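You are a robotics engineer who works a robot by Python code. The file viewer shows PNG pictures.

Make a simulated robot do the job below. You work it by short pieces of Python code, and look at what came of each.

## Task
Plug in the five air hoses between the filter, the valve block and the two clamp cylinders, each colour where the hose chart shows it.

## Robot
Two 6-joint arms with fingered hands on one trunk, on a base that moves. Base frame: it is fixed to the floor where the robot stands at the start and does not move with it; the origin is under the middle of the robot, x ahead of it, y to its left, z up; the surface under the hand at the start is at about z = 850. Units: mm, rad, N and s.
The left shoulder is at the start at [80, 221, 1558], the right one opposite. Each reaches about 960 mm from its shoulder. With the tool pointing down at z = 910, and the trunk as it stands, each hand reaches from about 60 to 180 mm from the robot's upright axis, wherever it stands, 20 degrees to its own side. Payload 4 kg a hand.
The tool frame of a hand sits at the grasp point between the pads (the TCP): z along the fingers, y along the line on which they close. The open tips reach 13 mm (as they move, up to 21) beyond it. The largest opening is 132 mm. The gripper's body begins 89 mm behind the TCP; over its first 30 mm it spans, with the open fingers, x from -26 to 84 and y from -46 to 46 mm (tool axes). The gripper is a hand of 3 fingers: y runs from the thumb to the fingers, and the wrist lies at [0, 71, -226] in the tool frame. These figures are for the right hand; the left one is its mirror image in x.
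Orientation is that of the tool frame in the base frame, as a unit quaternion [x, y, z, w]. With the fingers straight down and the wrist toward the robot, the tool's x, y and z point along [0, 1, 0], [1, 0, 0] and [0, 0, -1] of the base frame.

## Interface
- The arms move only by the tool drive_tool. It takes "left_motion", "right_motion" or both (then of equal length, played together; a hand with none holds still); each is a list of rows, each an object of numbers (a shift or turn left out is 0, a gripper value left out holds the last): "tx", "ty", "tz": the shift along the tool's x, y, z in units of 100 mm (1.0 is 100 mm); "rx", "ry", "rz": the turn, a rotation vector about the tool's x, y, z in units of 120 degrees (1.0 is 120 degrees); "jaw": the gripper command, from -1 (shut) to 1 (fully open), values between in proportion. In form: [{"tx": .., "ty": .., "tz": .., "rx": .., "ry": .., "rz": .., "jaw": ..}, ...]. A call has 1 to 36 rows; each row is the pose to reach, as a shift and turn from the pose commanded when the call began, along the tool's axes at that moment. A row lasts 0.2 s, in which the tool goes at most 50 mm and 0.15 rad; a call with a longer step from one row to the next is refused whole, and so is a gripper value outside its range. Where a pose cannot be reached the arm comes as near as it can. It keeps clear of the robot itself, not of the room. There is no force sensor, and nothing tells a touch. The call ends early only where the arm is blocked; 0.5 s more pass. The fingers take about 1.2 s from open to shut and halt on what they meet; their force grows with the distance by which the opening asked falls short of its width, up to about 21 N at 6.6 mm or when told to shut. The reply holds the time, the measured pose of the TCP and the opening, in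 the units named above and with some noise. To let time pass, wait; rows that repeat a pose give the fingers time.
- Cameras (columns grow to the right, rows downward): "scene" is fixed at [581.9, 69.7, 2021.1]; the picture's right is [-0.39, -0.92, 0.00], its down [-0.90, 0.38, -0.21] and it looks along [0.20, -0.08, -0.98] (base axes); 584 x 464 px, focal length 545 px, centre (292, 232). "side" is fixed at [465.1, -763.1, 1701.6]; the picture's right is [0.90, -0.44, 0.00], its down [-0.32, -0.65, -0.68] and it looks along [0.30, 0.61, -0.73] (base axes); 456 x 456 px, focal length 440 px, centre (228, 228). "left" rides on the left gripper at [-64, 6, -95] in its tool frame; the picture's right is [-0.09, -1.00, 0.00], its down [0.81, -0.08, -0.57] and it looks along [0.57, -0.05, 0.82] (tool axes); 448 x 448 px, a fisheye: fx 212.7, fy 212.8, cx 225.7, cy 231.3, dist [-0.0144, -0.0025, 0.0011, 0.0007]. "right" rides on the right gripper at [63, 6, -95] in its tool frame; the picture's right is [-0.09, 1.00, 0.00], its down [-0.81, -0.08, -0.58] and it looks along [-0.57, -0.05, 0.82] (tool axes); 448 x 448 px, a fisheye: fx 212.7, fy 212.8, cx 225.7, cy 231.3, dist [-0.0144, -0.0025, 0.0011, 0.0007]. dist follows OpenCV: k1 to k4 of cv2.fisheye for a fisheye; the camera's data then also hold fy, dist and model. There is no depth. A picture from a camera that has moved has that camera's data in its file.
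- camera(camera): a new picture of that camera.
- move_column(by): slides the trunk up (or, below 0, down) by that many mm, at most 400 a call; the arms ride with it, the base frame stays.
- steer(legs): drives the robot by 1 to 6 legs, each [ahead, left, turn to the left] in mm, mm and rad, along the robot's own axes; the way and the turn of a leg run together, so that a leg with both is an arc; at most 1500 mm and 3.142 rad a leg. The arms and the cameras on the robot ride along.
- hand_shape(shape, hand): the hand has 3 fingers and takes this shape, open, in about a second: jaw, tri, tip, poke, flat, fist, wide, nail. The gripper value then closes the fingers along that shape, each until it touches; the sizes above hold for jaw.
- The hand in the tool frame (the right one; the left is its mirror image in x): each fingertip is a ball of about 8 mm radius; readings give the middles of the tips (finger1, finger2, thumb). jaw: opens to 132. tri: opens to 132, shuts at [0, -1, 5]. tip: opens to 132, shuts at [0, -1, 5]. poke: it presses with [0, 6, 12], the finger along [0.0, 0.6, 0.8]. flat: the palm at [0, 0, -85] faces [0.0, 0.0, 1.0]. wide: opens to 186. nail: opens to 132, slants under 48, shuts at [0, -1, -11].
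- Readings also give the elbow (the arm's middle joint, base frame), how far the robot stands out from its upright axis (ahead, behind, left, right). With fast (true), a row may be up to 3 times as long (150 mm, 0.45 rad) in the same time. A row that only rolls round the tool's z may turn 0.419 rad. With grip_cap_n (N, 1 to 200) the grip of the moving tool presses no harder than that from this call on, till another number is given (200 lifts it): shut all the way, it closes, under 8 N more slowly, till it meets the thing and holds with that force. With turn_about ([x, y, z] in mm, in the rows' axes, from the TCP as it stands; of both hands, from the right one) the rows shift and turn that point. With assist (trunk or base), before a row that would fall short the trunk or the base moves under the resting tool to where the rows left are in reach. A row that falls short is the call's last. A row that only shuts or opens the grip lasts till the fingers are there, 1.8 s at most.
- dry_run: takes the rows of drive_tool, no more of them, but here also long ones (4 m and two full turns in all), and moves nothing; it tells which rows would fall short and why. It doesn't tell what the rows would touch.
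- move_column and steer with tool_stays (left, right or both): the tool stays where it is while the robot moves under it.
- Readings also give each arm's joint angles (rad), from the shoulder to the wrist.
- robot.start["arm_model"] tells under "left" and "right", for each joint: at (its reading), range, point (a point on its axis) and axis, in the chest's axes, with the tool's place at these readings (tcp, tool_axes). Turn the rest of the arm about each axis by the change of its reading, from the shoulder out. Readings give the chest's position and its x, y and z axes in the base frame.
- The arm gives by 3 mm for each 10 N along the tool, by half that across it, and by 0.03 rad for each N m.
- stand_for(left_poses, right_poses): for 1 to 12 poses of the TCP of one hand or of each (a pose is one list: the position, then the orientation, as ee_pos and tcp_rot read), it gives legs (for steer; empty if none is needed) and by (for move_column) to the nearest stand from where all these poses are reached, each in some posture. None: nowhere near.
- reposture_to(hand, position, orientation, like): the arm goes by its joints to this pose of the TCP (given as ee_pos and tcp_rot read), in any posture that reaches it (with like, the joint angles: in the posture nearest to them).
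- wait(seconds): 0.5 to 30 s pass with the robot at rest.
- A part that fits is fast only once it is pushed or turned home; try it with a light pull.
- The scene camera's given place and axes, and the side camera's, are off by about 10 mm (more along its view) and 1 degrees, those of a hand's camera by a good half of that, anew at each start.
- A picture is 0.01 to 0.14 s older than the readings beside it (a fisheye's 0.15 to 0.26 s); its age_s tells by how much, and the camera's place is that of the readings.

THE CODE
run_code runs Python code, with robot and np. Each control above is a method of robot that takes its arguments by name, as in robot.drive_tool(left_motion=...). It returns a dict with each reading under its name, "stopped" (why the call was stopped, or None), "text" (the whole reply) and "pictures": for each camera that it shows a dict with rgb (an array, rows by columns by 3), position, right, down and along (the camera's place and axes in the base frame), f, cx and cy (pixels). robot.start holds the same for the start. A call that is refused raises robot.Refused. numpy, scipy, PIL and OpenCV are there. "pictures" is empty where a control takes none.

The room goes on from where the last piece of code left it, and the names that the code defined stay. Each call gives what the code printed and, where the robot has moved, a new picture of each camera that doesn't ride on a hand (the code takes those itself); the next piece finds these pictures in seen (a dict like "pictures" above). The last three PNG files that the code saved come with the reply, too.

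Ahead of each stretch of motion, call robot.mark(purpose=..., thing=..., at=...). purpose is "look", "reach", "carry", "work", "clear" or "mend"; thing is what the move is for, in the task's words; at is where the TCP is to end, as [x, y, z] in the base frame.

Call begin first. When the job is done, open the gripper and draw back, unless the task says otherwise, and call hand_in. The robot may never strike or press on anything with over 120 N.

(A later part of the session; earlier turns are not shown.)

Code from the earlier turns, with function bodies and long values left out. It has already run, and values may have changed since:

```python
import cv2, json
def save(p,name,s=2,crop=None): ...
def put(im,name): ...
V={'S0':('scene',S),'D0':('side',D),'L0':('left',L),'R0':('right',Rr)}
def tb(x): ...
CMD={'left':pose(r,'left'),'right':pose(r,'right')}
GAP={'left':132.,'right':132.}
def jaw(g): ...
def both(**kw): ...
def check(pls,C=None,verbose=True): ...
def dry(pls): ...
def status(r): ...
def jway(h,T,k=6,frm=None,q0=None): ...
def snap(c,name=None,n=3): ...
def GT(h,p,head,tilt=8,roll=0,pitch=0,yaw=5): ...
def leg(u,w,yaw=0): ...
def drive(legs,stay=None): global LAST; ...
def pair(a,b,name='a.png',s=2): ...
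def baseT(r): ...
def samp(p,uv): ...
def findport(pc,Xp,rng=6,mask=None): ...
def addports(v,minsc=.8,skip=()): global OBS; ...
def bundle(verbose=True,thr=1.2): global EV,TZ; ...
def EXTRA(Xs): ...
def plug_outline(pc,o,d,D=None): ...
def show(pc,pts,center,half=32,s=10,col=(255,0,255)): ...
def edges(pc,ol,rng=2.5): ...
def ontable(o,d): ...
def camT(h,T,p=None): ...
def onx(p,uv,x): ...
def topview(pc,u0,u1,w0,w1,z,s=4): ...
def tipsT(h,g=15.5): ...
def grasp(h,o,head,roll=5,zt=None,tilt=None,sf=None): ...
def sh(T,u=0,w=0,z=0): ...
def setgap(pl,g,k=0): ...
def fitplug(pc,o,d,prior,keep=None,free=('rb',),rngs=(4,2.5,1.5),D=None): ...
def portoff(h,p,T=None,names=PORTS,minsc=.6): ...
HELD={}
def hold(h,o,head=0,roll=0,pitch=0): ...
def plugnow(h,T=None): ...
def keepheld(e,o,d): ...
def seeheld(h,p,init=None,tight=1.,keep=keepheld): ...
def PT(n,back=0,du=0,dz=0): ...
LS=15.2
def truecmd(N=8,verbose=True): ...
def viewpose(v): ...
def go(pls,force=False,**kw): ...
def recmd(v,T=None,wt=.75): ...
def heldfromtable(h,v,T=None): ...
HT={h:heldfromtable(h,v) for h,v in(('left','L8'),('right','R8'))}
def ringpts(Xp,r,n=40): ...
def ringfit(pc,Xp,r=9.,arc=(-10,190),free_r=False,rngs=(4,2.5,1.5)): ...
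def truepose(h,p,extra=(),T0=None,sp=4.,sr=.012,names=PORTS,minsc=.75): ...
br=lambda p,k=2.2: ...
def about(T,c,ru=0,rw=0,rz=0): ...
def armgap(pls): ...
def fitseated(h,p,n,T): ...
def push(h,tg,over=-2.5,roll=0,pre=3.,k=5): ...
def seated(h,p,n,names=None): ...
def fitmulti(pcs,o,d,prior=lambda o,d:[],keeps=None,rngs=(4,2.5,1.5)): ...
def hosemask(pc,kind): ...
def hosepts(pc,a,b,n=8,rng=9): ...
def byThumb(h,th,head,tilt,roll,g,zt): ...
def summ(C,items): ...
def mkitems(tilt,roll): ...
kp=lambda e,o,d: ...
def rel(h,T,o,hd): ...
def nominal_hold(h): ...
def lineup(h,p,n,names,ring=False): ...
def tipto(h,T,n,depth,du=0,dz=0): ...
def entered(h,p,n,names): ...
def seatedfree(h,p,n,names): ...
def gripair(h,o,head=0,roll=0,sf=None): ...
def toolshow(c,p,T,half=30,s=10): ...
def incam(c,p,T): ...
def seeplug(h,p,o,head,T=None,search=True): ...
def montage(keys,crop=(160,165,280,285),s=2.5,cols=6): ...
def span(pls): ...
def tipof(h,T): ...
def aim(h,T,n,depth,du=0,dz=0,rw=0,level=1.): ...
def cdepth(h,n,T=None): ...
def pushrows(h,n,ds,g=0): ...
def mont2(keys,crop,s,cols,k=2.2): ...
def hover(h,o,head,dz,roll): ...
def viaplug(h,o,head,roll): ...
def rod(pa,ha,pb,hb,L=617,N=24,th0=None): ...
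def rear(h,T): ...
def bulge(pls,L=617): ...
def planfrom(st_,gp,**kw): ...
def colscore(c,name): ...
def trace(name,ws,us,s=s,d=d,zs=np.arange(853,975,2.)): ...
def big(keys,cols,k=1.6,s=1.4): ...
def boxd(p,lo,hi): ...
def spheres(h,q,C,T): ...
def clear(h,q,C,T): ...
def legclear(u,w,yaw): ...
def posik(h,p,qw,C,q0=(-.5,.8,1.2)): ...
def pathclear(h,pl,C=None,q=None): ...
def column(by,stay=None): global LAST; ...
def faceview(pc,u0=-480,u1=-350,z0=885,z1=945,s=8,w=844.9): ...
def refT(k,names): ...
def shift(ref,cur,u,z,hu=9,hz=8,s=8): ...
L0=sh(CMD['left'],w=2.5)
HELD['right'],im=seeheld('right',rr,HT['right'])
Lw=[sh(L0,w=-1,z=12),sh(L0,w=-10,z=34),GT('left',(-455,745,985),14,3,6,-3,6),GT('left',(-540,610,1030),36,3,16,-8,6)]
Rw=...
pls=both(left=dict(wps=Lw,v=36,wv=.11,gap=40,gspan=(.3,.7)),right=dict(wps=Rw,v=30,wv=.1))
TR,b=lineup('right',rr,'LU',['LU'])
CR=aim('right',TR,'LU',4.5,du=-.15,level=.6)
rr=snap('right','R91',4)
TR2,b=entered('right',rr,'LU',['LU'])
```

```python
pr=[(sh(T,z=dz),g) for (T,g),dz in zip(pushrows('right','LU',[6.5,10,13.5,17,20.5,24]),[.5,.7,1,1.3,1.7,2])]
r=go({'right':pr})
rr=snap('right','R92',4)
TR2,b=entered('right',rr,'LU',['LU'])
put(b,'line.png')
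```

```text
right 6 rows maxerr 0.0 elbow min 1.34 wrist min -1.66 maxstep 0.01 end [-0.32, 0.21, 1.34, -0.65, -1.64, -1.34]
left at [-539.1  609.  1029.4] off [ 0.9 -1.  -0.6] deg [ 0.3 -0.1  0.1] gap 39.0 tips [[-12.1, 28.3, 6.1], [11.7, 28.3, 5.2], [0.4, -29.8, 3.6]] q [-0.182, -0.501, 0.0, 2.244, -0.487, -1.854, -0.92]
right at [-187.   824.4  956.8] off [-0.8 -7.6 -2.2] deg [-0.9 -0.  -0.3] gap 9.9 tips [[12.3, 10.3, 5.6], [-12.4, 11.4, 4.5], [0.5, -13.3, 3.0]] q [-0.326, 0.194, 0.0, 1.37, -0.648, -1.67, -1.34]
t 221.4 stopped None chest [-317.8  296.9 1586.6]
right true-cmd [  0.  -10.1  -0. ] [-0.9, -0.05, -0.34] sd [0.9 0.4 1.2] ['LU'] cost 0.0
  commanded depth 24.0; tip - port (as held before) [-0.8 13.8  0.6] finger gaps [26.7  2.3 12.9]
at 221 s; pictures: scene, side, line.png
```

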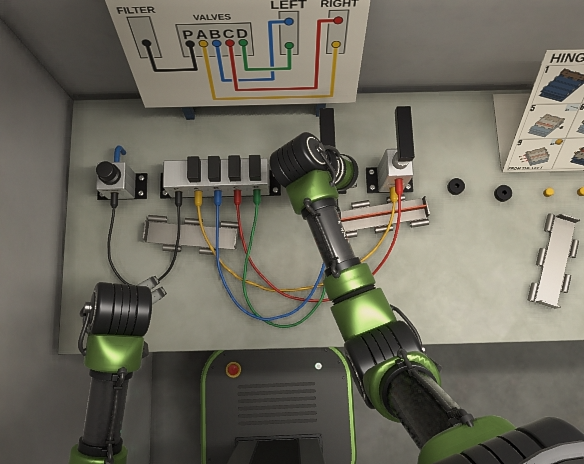

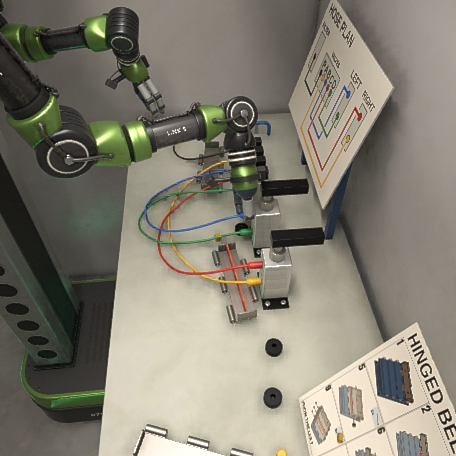

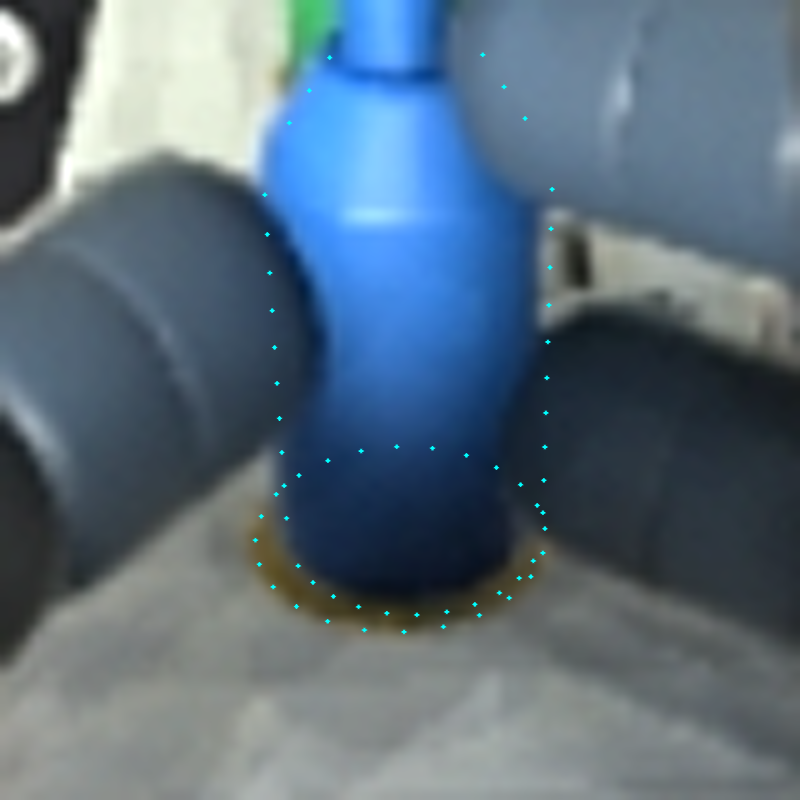

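```python
pr=[(sh(T,z=dz),g) for (T,g),dz in zip(pushrows('right','LU',[19.5,15,11.8]),[-.5,-1.2,-1.4])]
r=go({'right':pr})
rr=snap('right','R93',4)
TR2,b=entered('right',rr,'LU',['LU'])
put(b,'line.png')
```

```text
right 3 rows maxerr 0.0 elbow min 1.35 wrist min -1.65 maxstep 0.01 end [-0.33, 0.19, 1.37, -0.65, -1.65, -1.34]
left at [-540.3  612.4 1029.6] off [-0.3  2.4 -0.4] deg [ 0.2 -0.1 -0. ] gap 39.0 tips [[-12.1, 28.3, 6.1], [11.7, 28.3, 5.2], [0.4, -29.8, 3.6]] q [-0.182, -0.501, 0.0, 2.244, -0.487, -1.854, -0.92]
right at [-186.2  823.2  957.5] off [-0.   3.3 -0.1] deg [-0.1  0.  -0.4] gap 9.9 tips [[12.3, 10.3, 5.6], [-12.4, 11.4, 4.5], [-0.5, -15.2, 2.9]] q [-0.33, 0.175, 0.0, 1.4, -0.649, -1.669, -1.333]
t 222.3 stopped None chest [-317.3  300.9 1586.7]
right true-cmd [0.2 3.9 2.2] [-0.08, 0.03, -0.36] sd [0.9 0.4 1.2] ['LU'] cost 2.8
  commanded depth 11.8; tip - port (as held before) [-0.7 15.7  2. ] finger gaps [24.9  0.5  9.9]
at 222 s; pictures: scene, side, line.png
```

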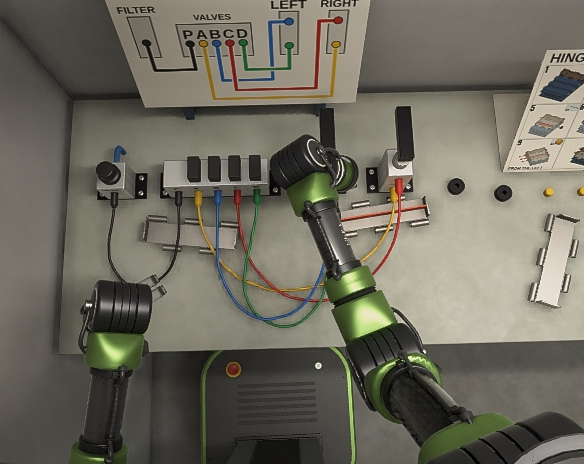

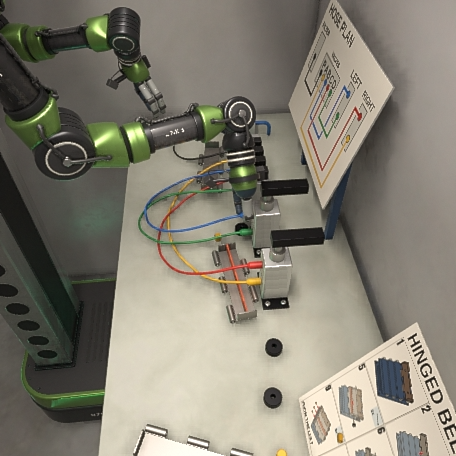

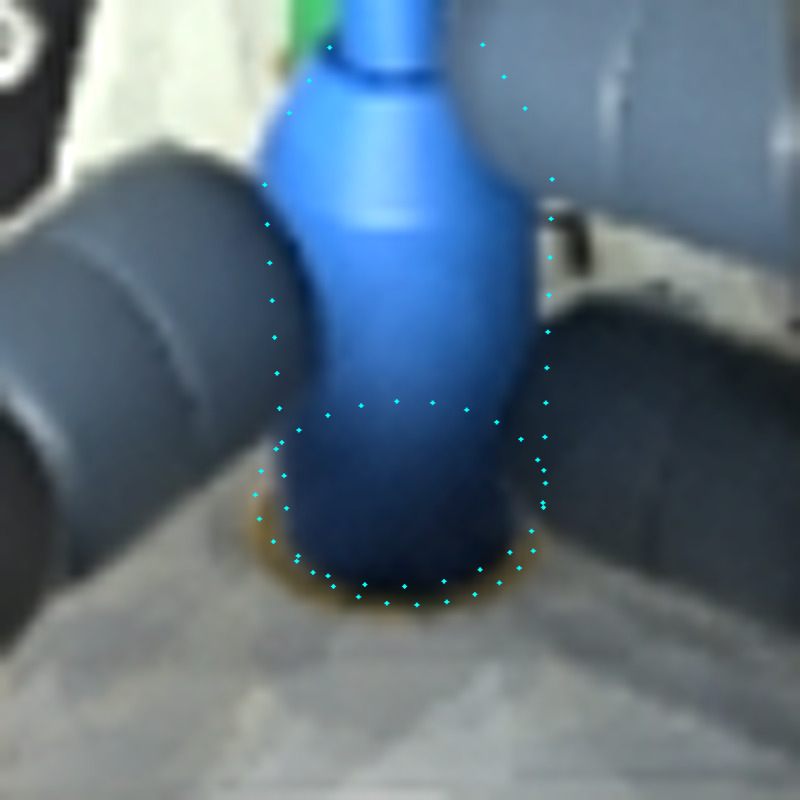

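```python
R0=sh(CMD['right'],w=2.8)
END=GT('right',(-90,610,1075),-26,3,18,-12,6)
robot.mark(purpose='clear',thing='blue hose plug in LEFT upper port',at=END[:3,3].round().tolist())
r=go({'right':[(R0,0),(R0,24)]},quiet=True)
rr=snap('right','R94',4)
Rw=[sh(R0,w=-3,z=12),sh(R0,u=2,w=-15,z=32),GT('right',(-160,740,1030),-9,3,9,-5,6),END]
pls=both(left=dict(wps=[sh(CMD['left'],w=-25,z=15)],v=36,gap=110,gspan=(.3,1)),right=dict(wps=Rw,v=36,wv=.11,gap=110,gspan=(.3,1)))
print(armgap(pls),pathclear('right',pls['right'])[0][-1],pathclear('left',pls['left'])[0][-1])
r=go(pls)
s=snap('scene','S20',8);d=snap('side','D20',8);l=snap('left','L95',6);r2=snap('right','R95',6)
pair(l,r2,'hands.png')
put(np.hstack([mont2(['R94'],(180,185,268,273),9,1,1.8),cv2.resize(d['rgb'][105:303,190:310],None,fx=4,fy=4,interpolation=cv2.INTER_CUBIC)]),'line.png')
save(s,'scene.png',4,(60,0,480,350))
```

```text
right 2 rows maxerr 0.0 elbow min 1.38 wrist min -1.66 maxstep 0.00 end [-0.33, 0.18, 1.38, -0.65, -1.66, -1.34]
[208, 205, 202, 202, 204, 211, 222, 236, 248, 253] (274, 'palm', 'clampR') (135, 'upper', 'lwall')
left 10 rows maxerr 0.0 elbow min 2.24 wrist min -1.88 maxstep 0.01 end [-0.2, -0.56, 2.32, -0.49, -1.88, -0.91]
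right 10 rows maxerr 0.0 elbow min 1.43 wrist min -1.87 maxstep 0.16 end [-0.11, -0.56, 2.4, -0.5, -1.76, -1.14]
left at [-539.8  584.4 1044.9] off [ 0.2 -0.6 -0.1] deg [ 0.2 -0.1 -0. ] gap 108.9 tips [[-12.4, 62.6, 5.0], [12.0, 63.2, 5.1], [-0.2, -64.3, 4.4]] q [-0.209, -0.571, 0.0, 2.325, -0.485, -1.874, -0.899]
right at [ -89.1  609.7 1074.7] off [ 0.9 -0.3 -0.3] deg [-0. -0.  0.] gap 110.3 tips [[12.1, 62.2, 6.4], [-11.8, 63.0, 6.0], [0.1, -63.5, 3.8]] q [-0.103, -0.576, 0.0, 2.403, -0.503, -1.747, -1.141]
t 227.4 stopped None chest [-317.3  298.7 1586.6]
at 227 s; pictures: scene, side, hands.png, line.png, scene.png
```

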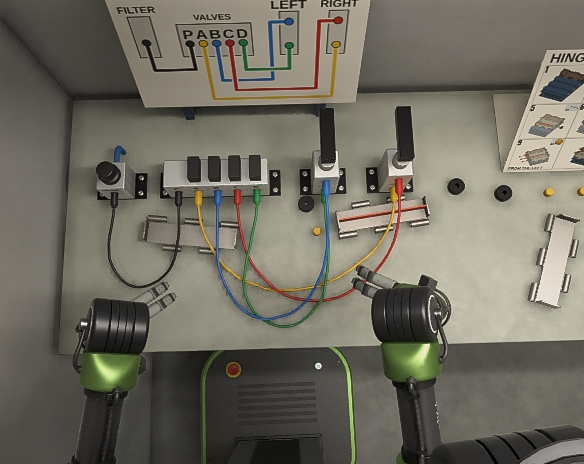

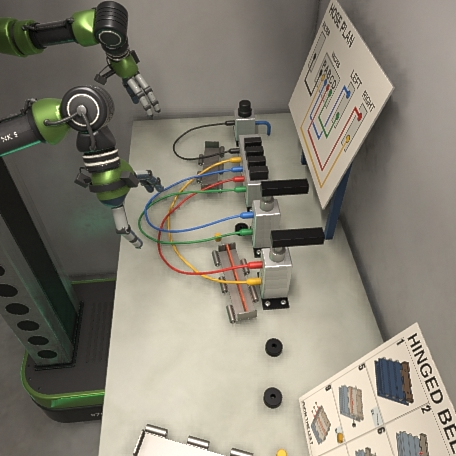

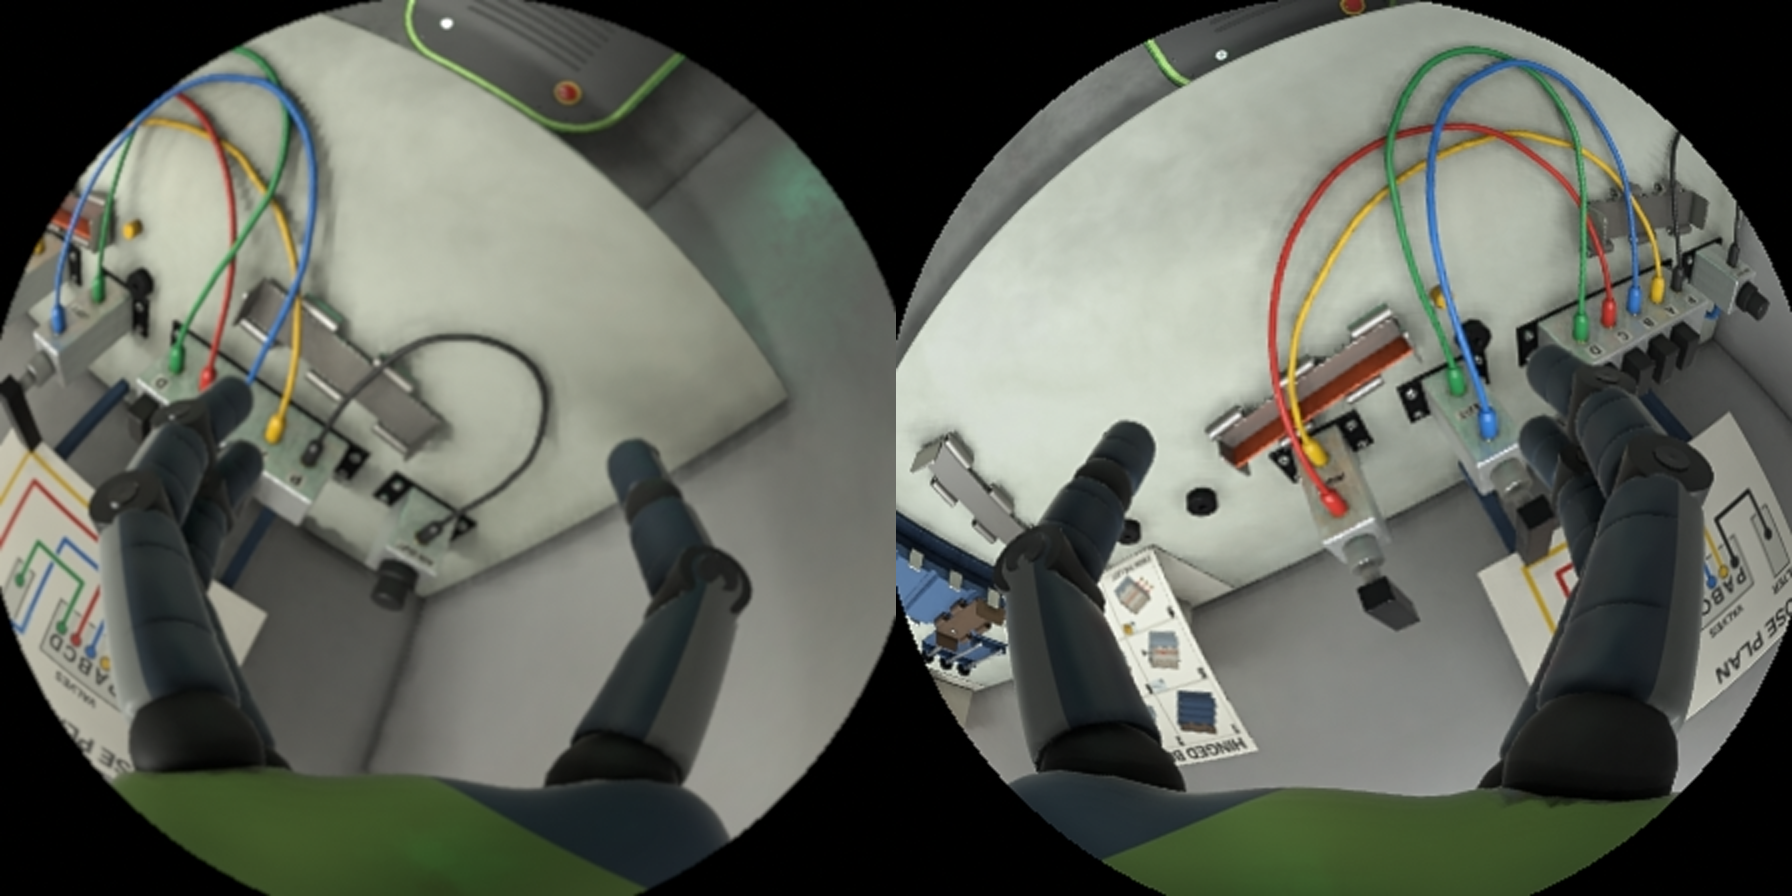

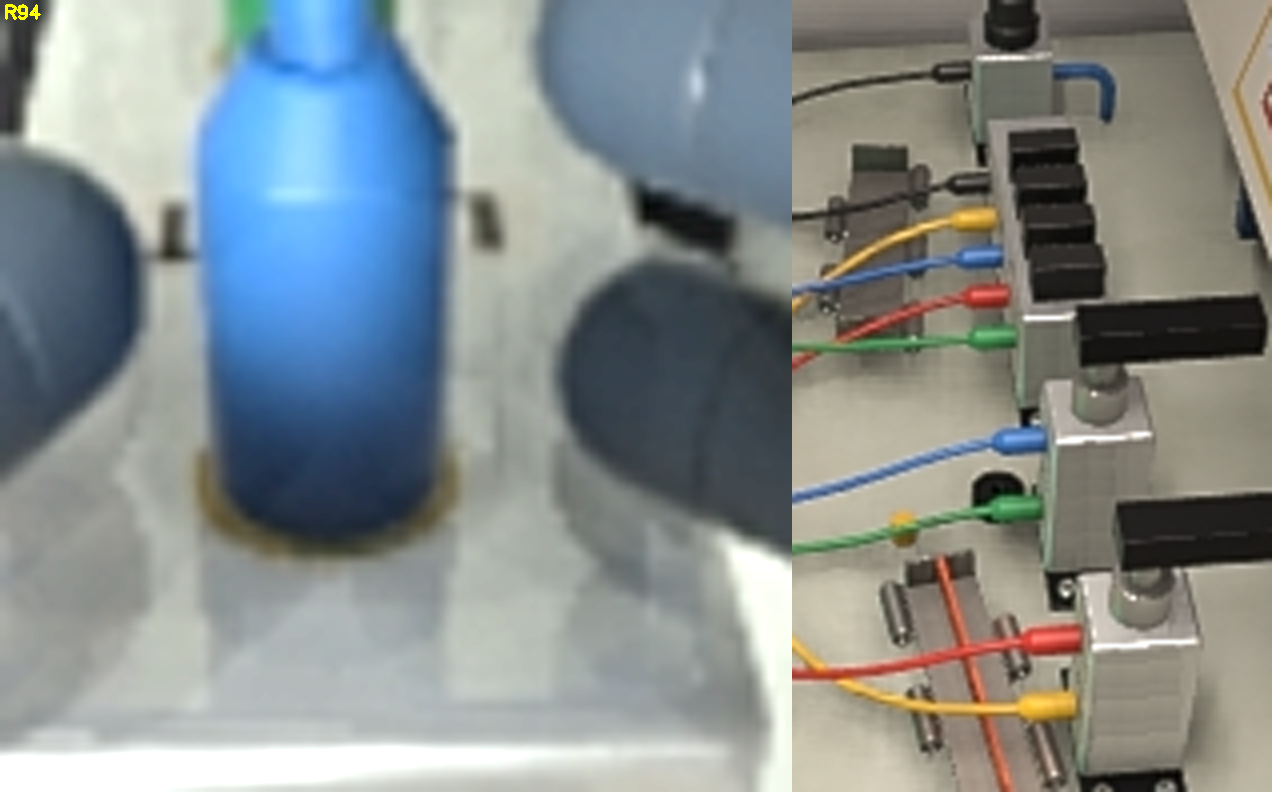

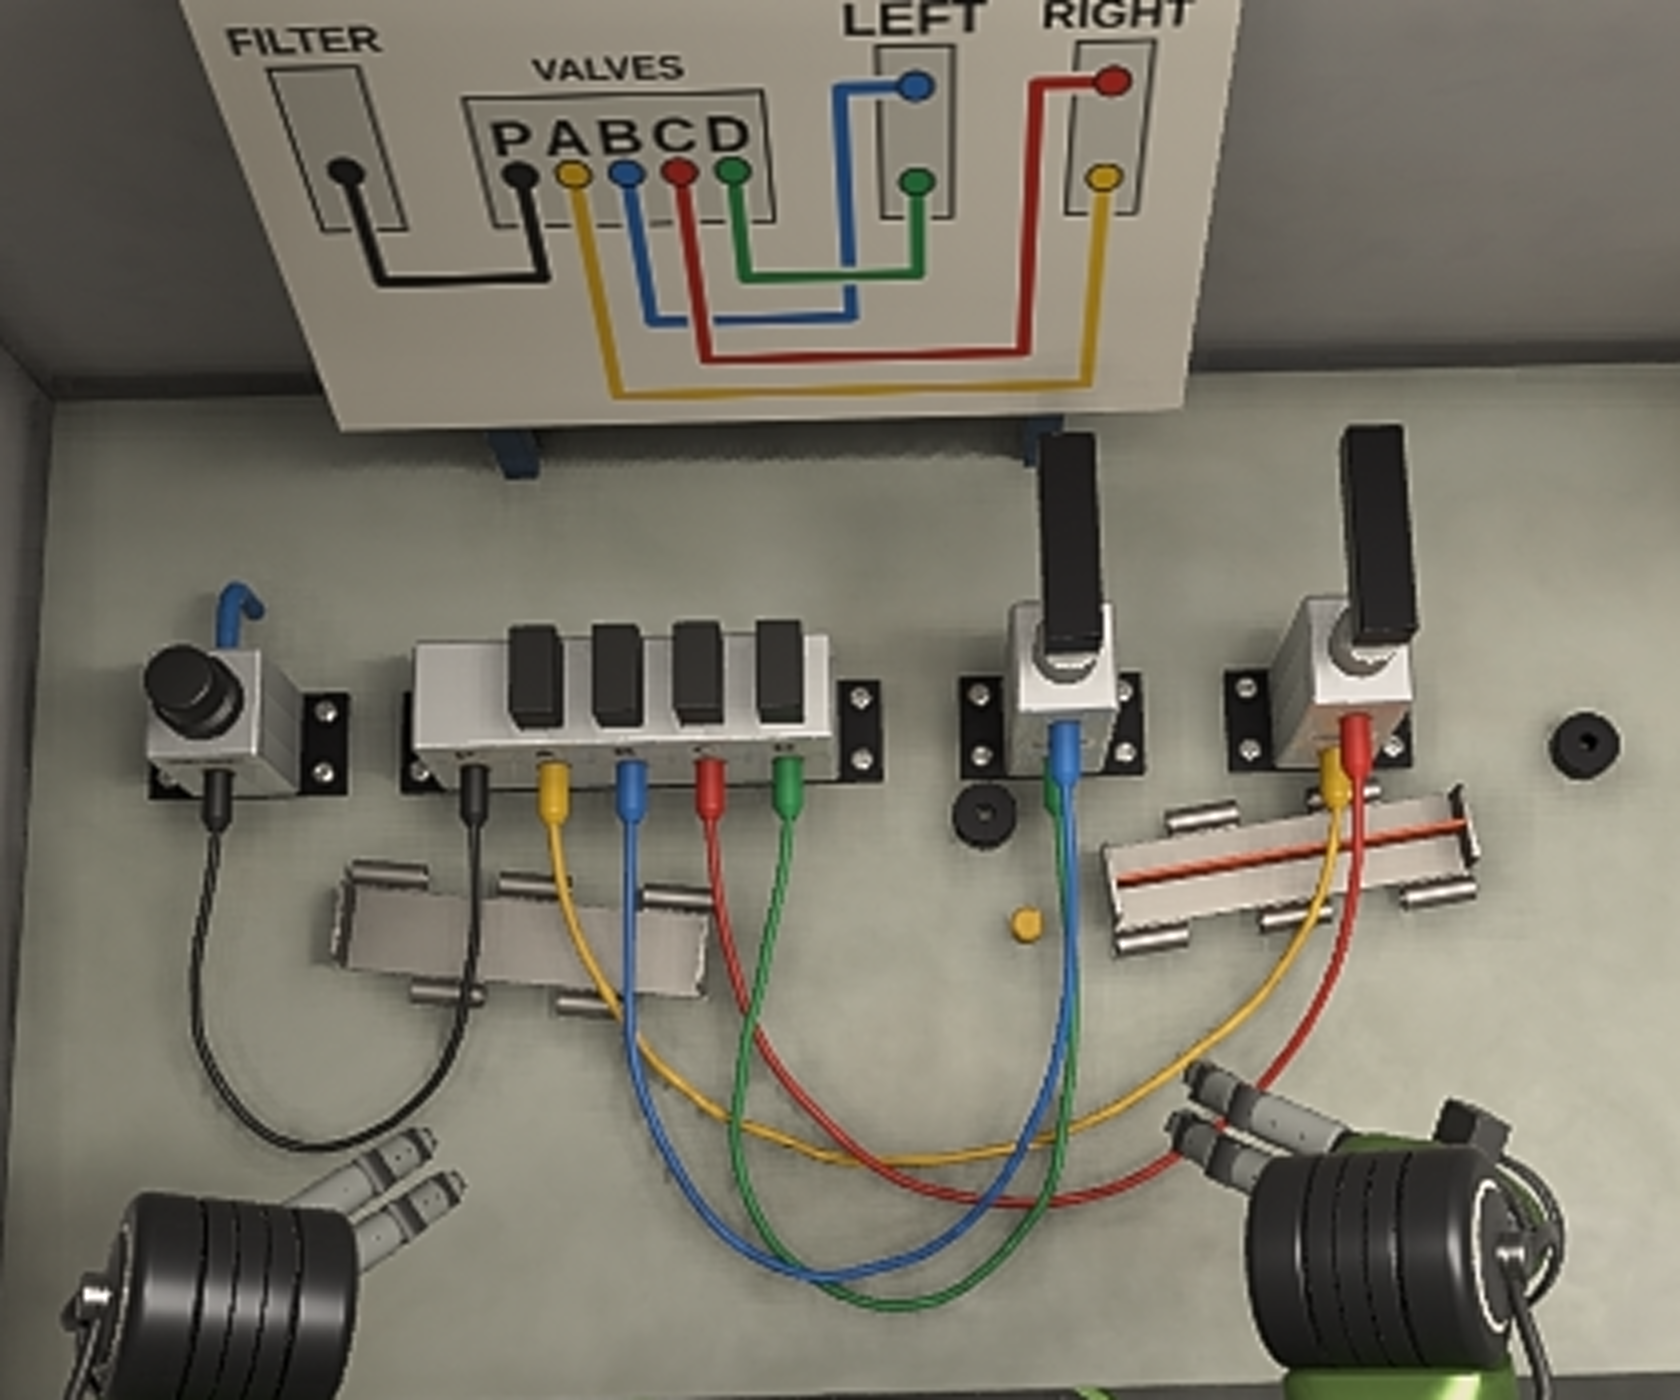

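```python
a=V['S0'][1]['rgb'].astype(np.float32).mean(2);b=V['S20'][1]['rgb'].astype(np.float32).mean(2)
for n,(x,y,hx,hy) in {'plate1 left end':(150,232,9,14),'wheel by LEFT':(305,203,9,9),'cap':(316,231,6,6),'plate2 left end':(345,224,11,14),'wheel 2':(502,193,10,10),'cap 2':(549,191,7,7),'plate3':(555,255,20,35),'card':(545,130,25,30),'chart':(230,50,60,40),'clamp L':(328,130,9,20),'clamp R':(403,125,10,18)}.items():
    R=cv2.matchTemplate(b[y-hy-5:y+hy+6,x-hx-5:x+hx+6],a[y-hy:y+hy+1,x-hx:x+hx+1],cv2.TM_CCOEFF_NORMED);j,i=np.unravel_index(R.argmax(),R.shape);print(n,'shift px',i-5,j-5,round(float(R.max()),2))
```

```text
plate1 left end shift px 0 0 1.0
wheel by LEFT shift px 0 0 0.96
cap shift px 0 0 0.88
plate2 left end shift px 0 0 0.96
wheel 2 shift px 0 0 0.99
cap 2 shift px 0 0 1.0
plate3 shift px 0 0 1.0
card shift px 0 0 1.0
chart shift px 0 0 1.0
clamp L shift px 0 0 1.0
clamp R shift px 0 0 1.0
at 227 s; pictures: none, as the robot has not moved
```

Request:
hand_in()

```text
Handed in.
```

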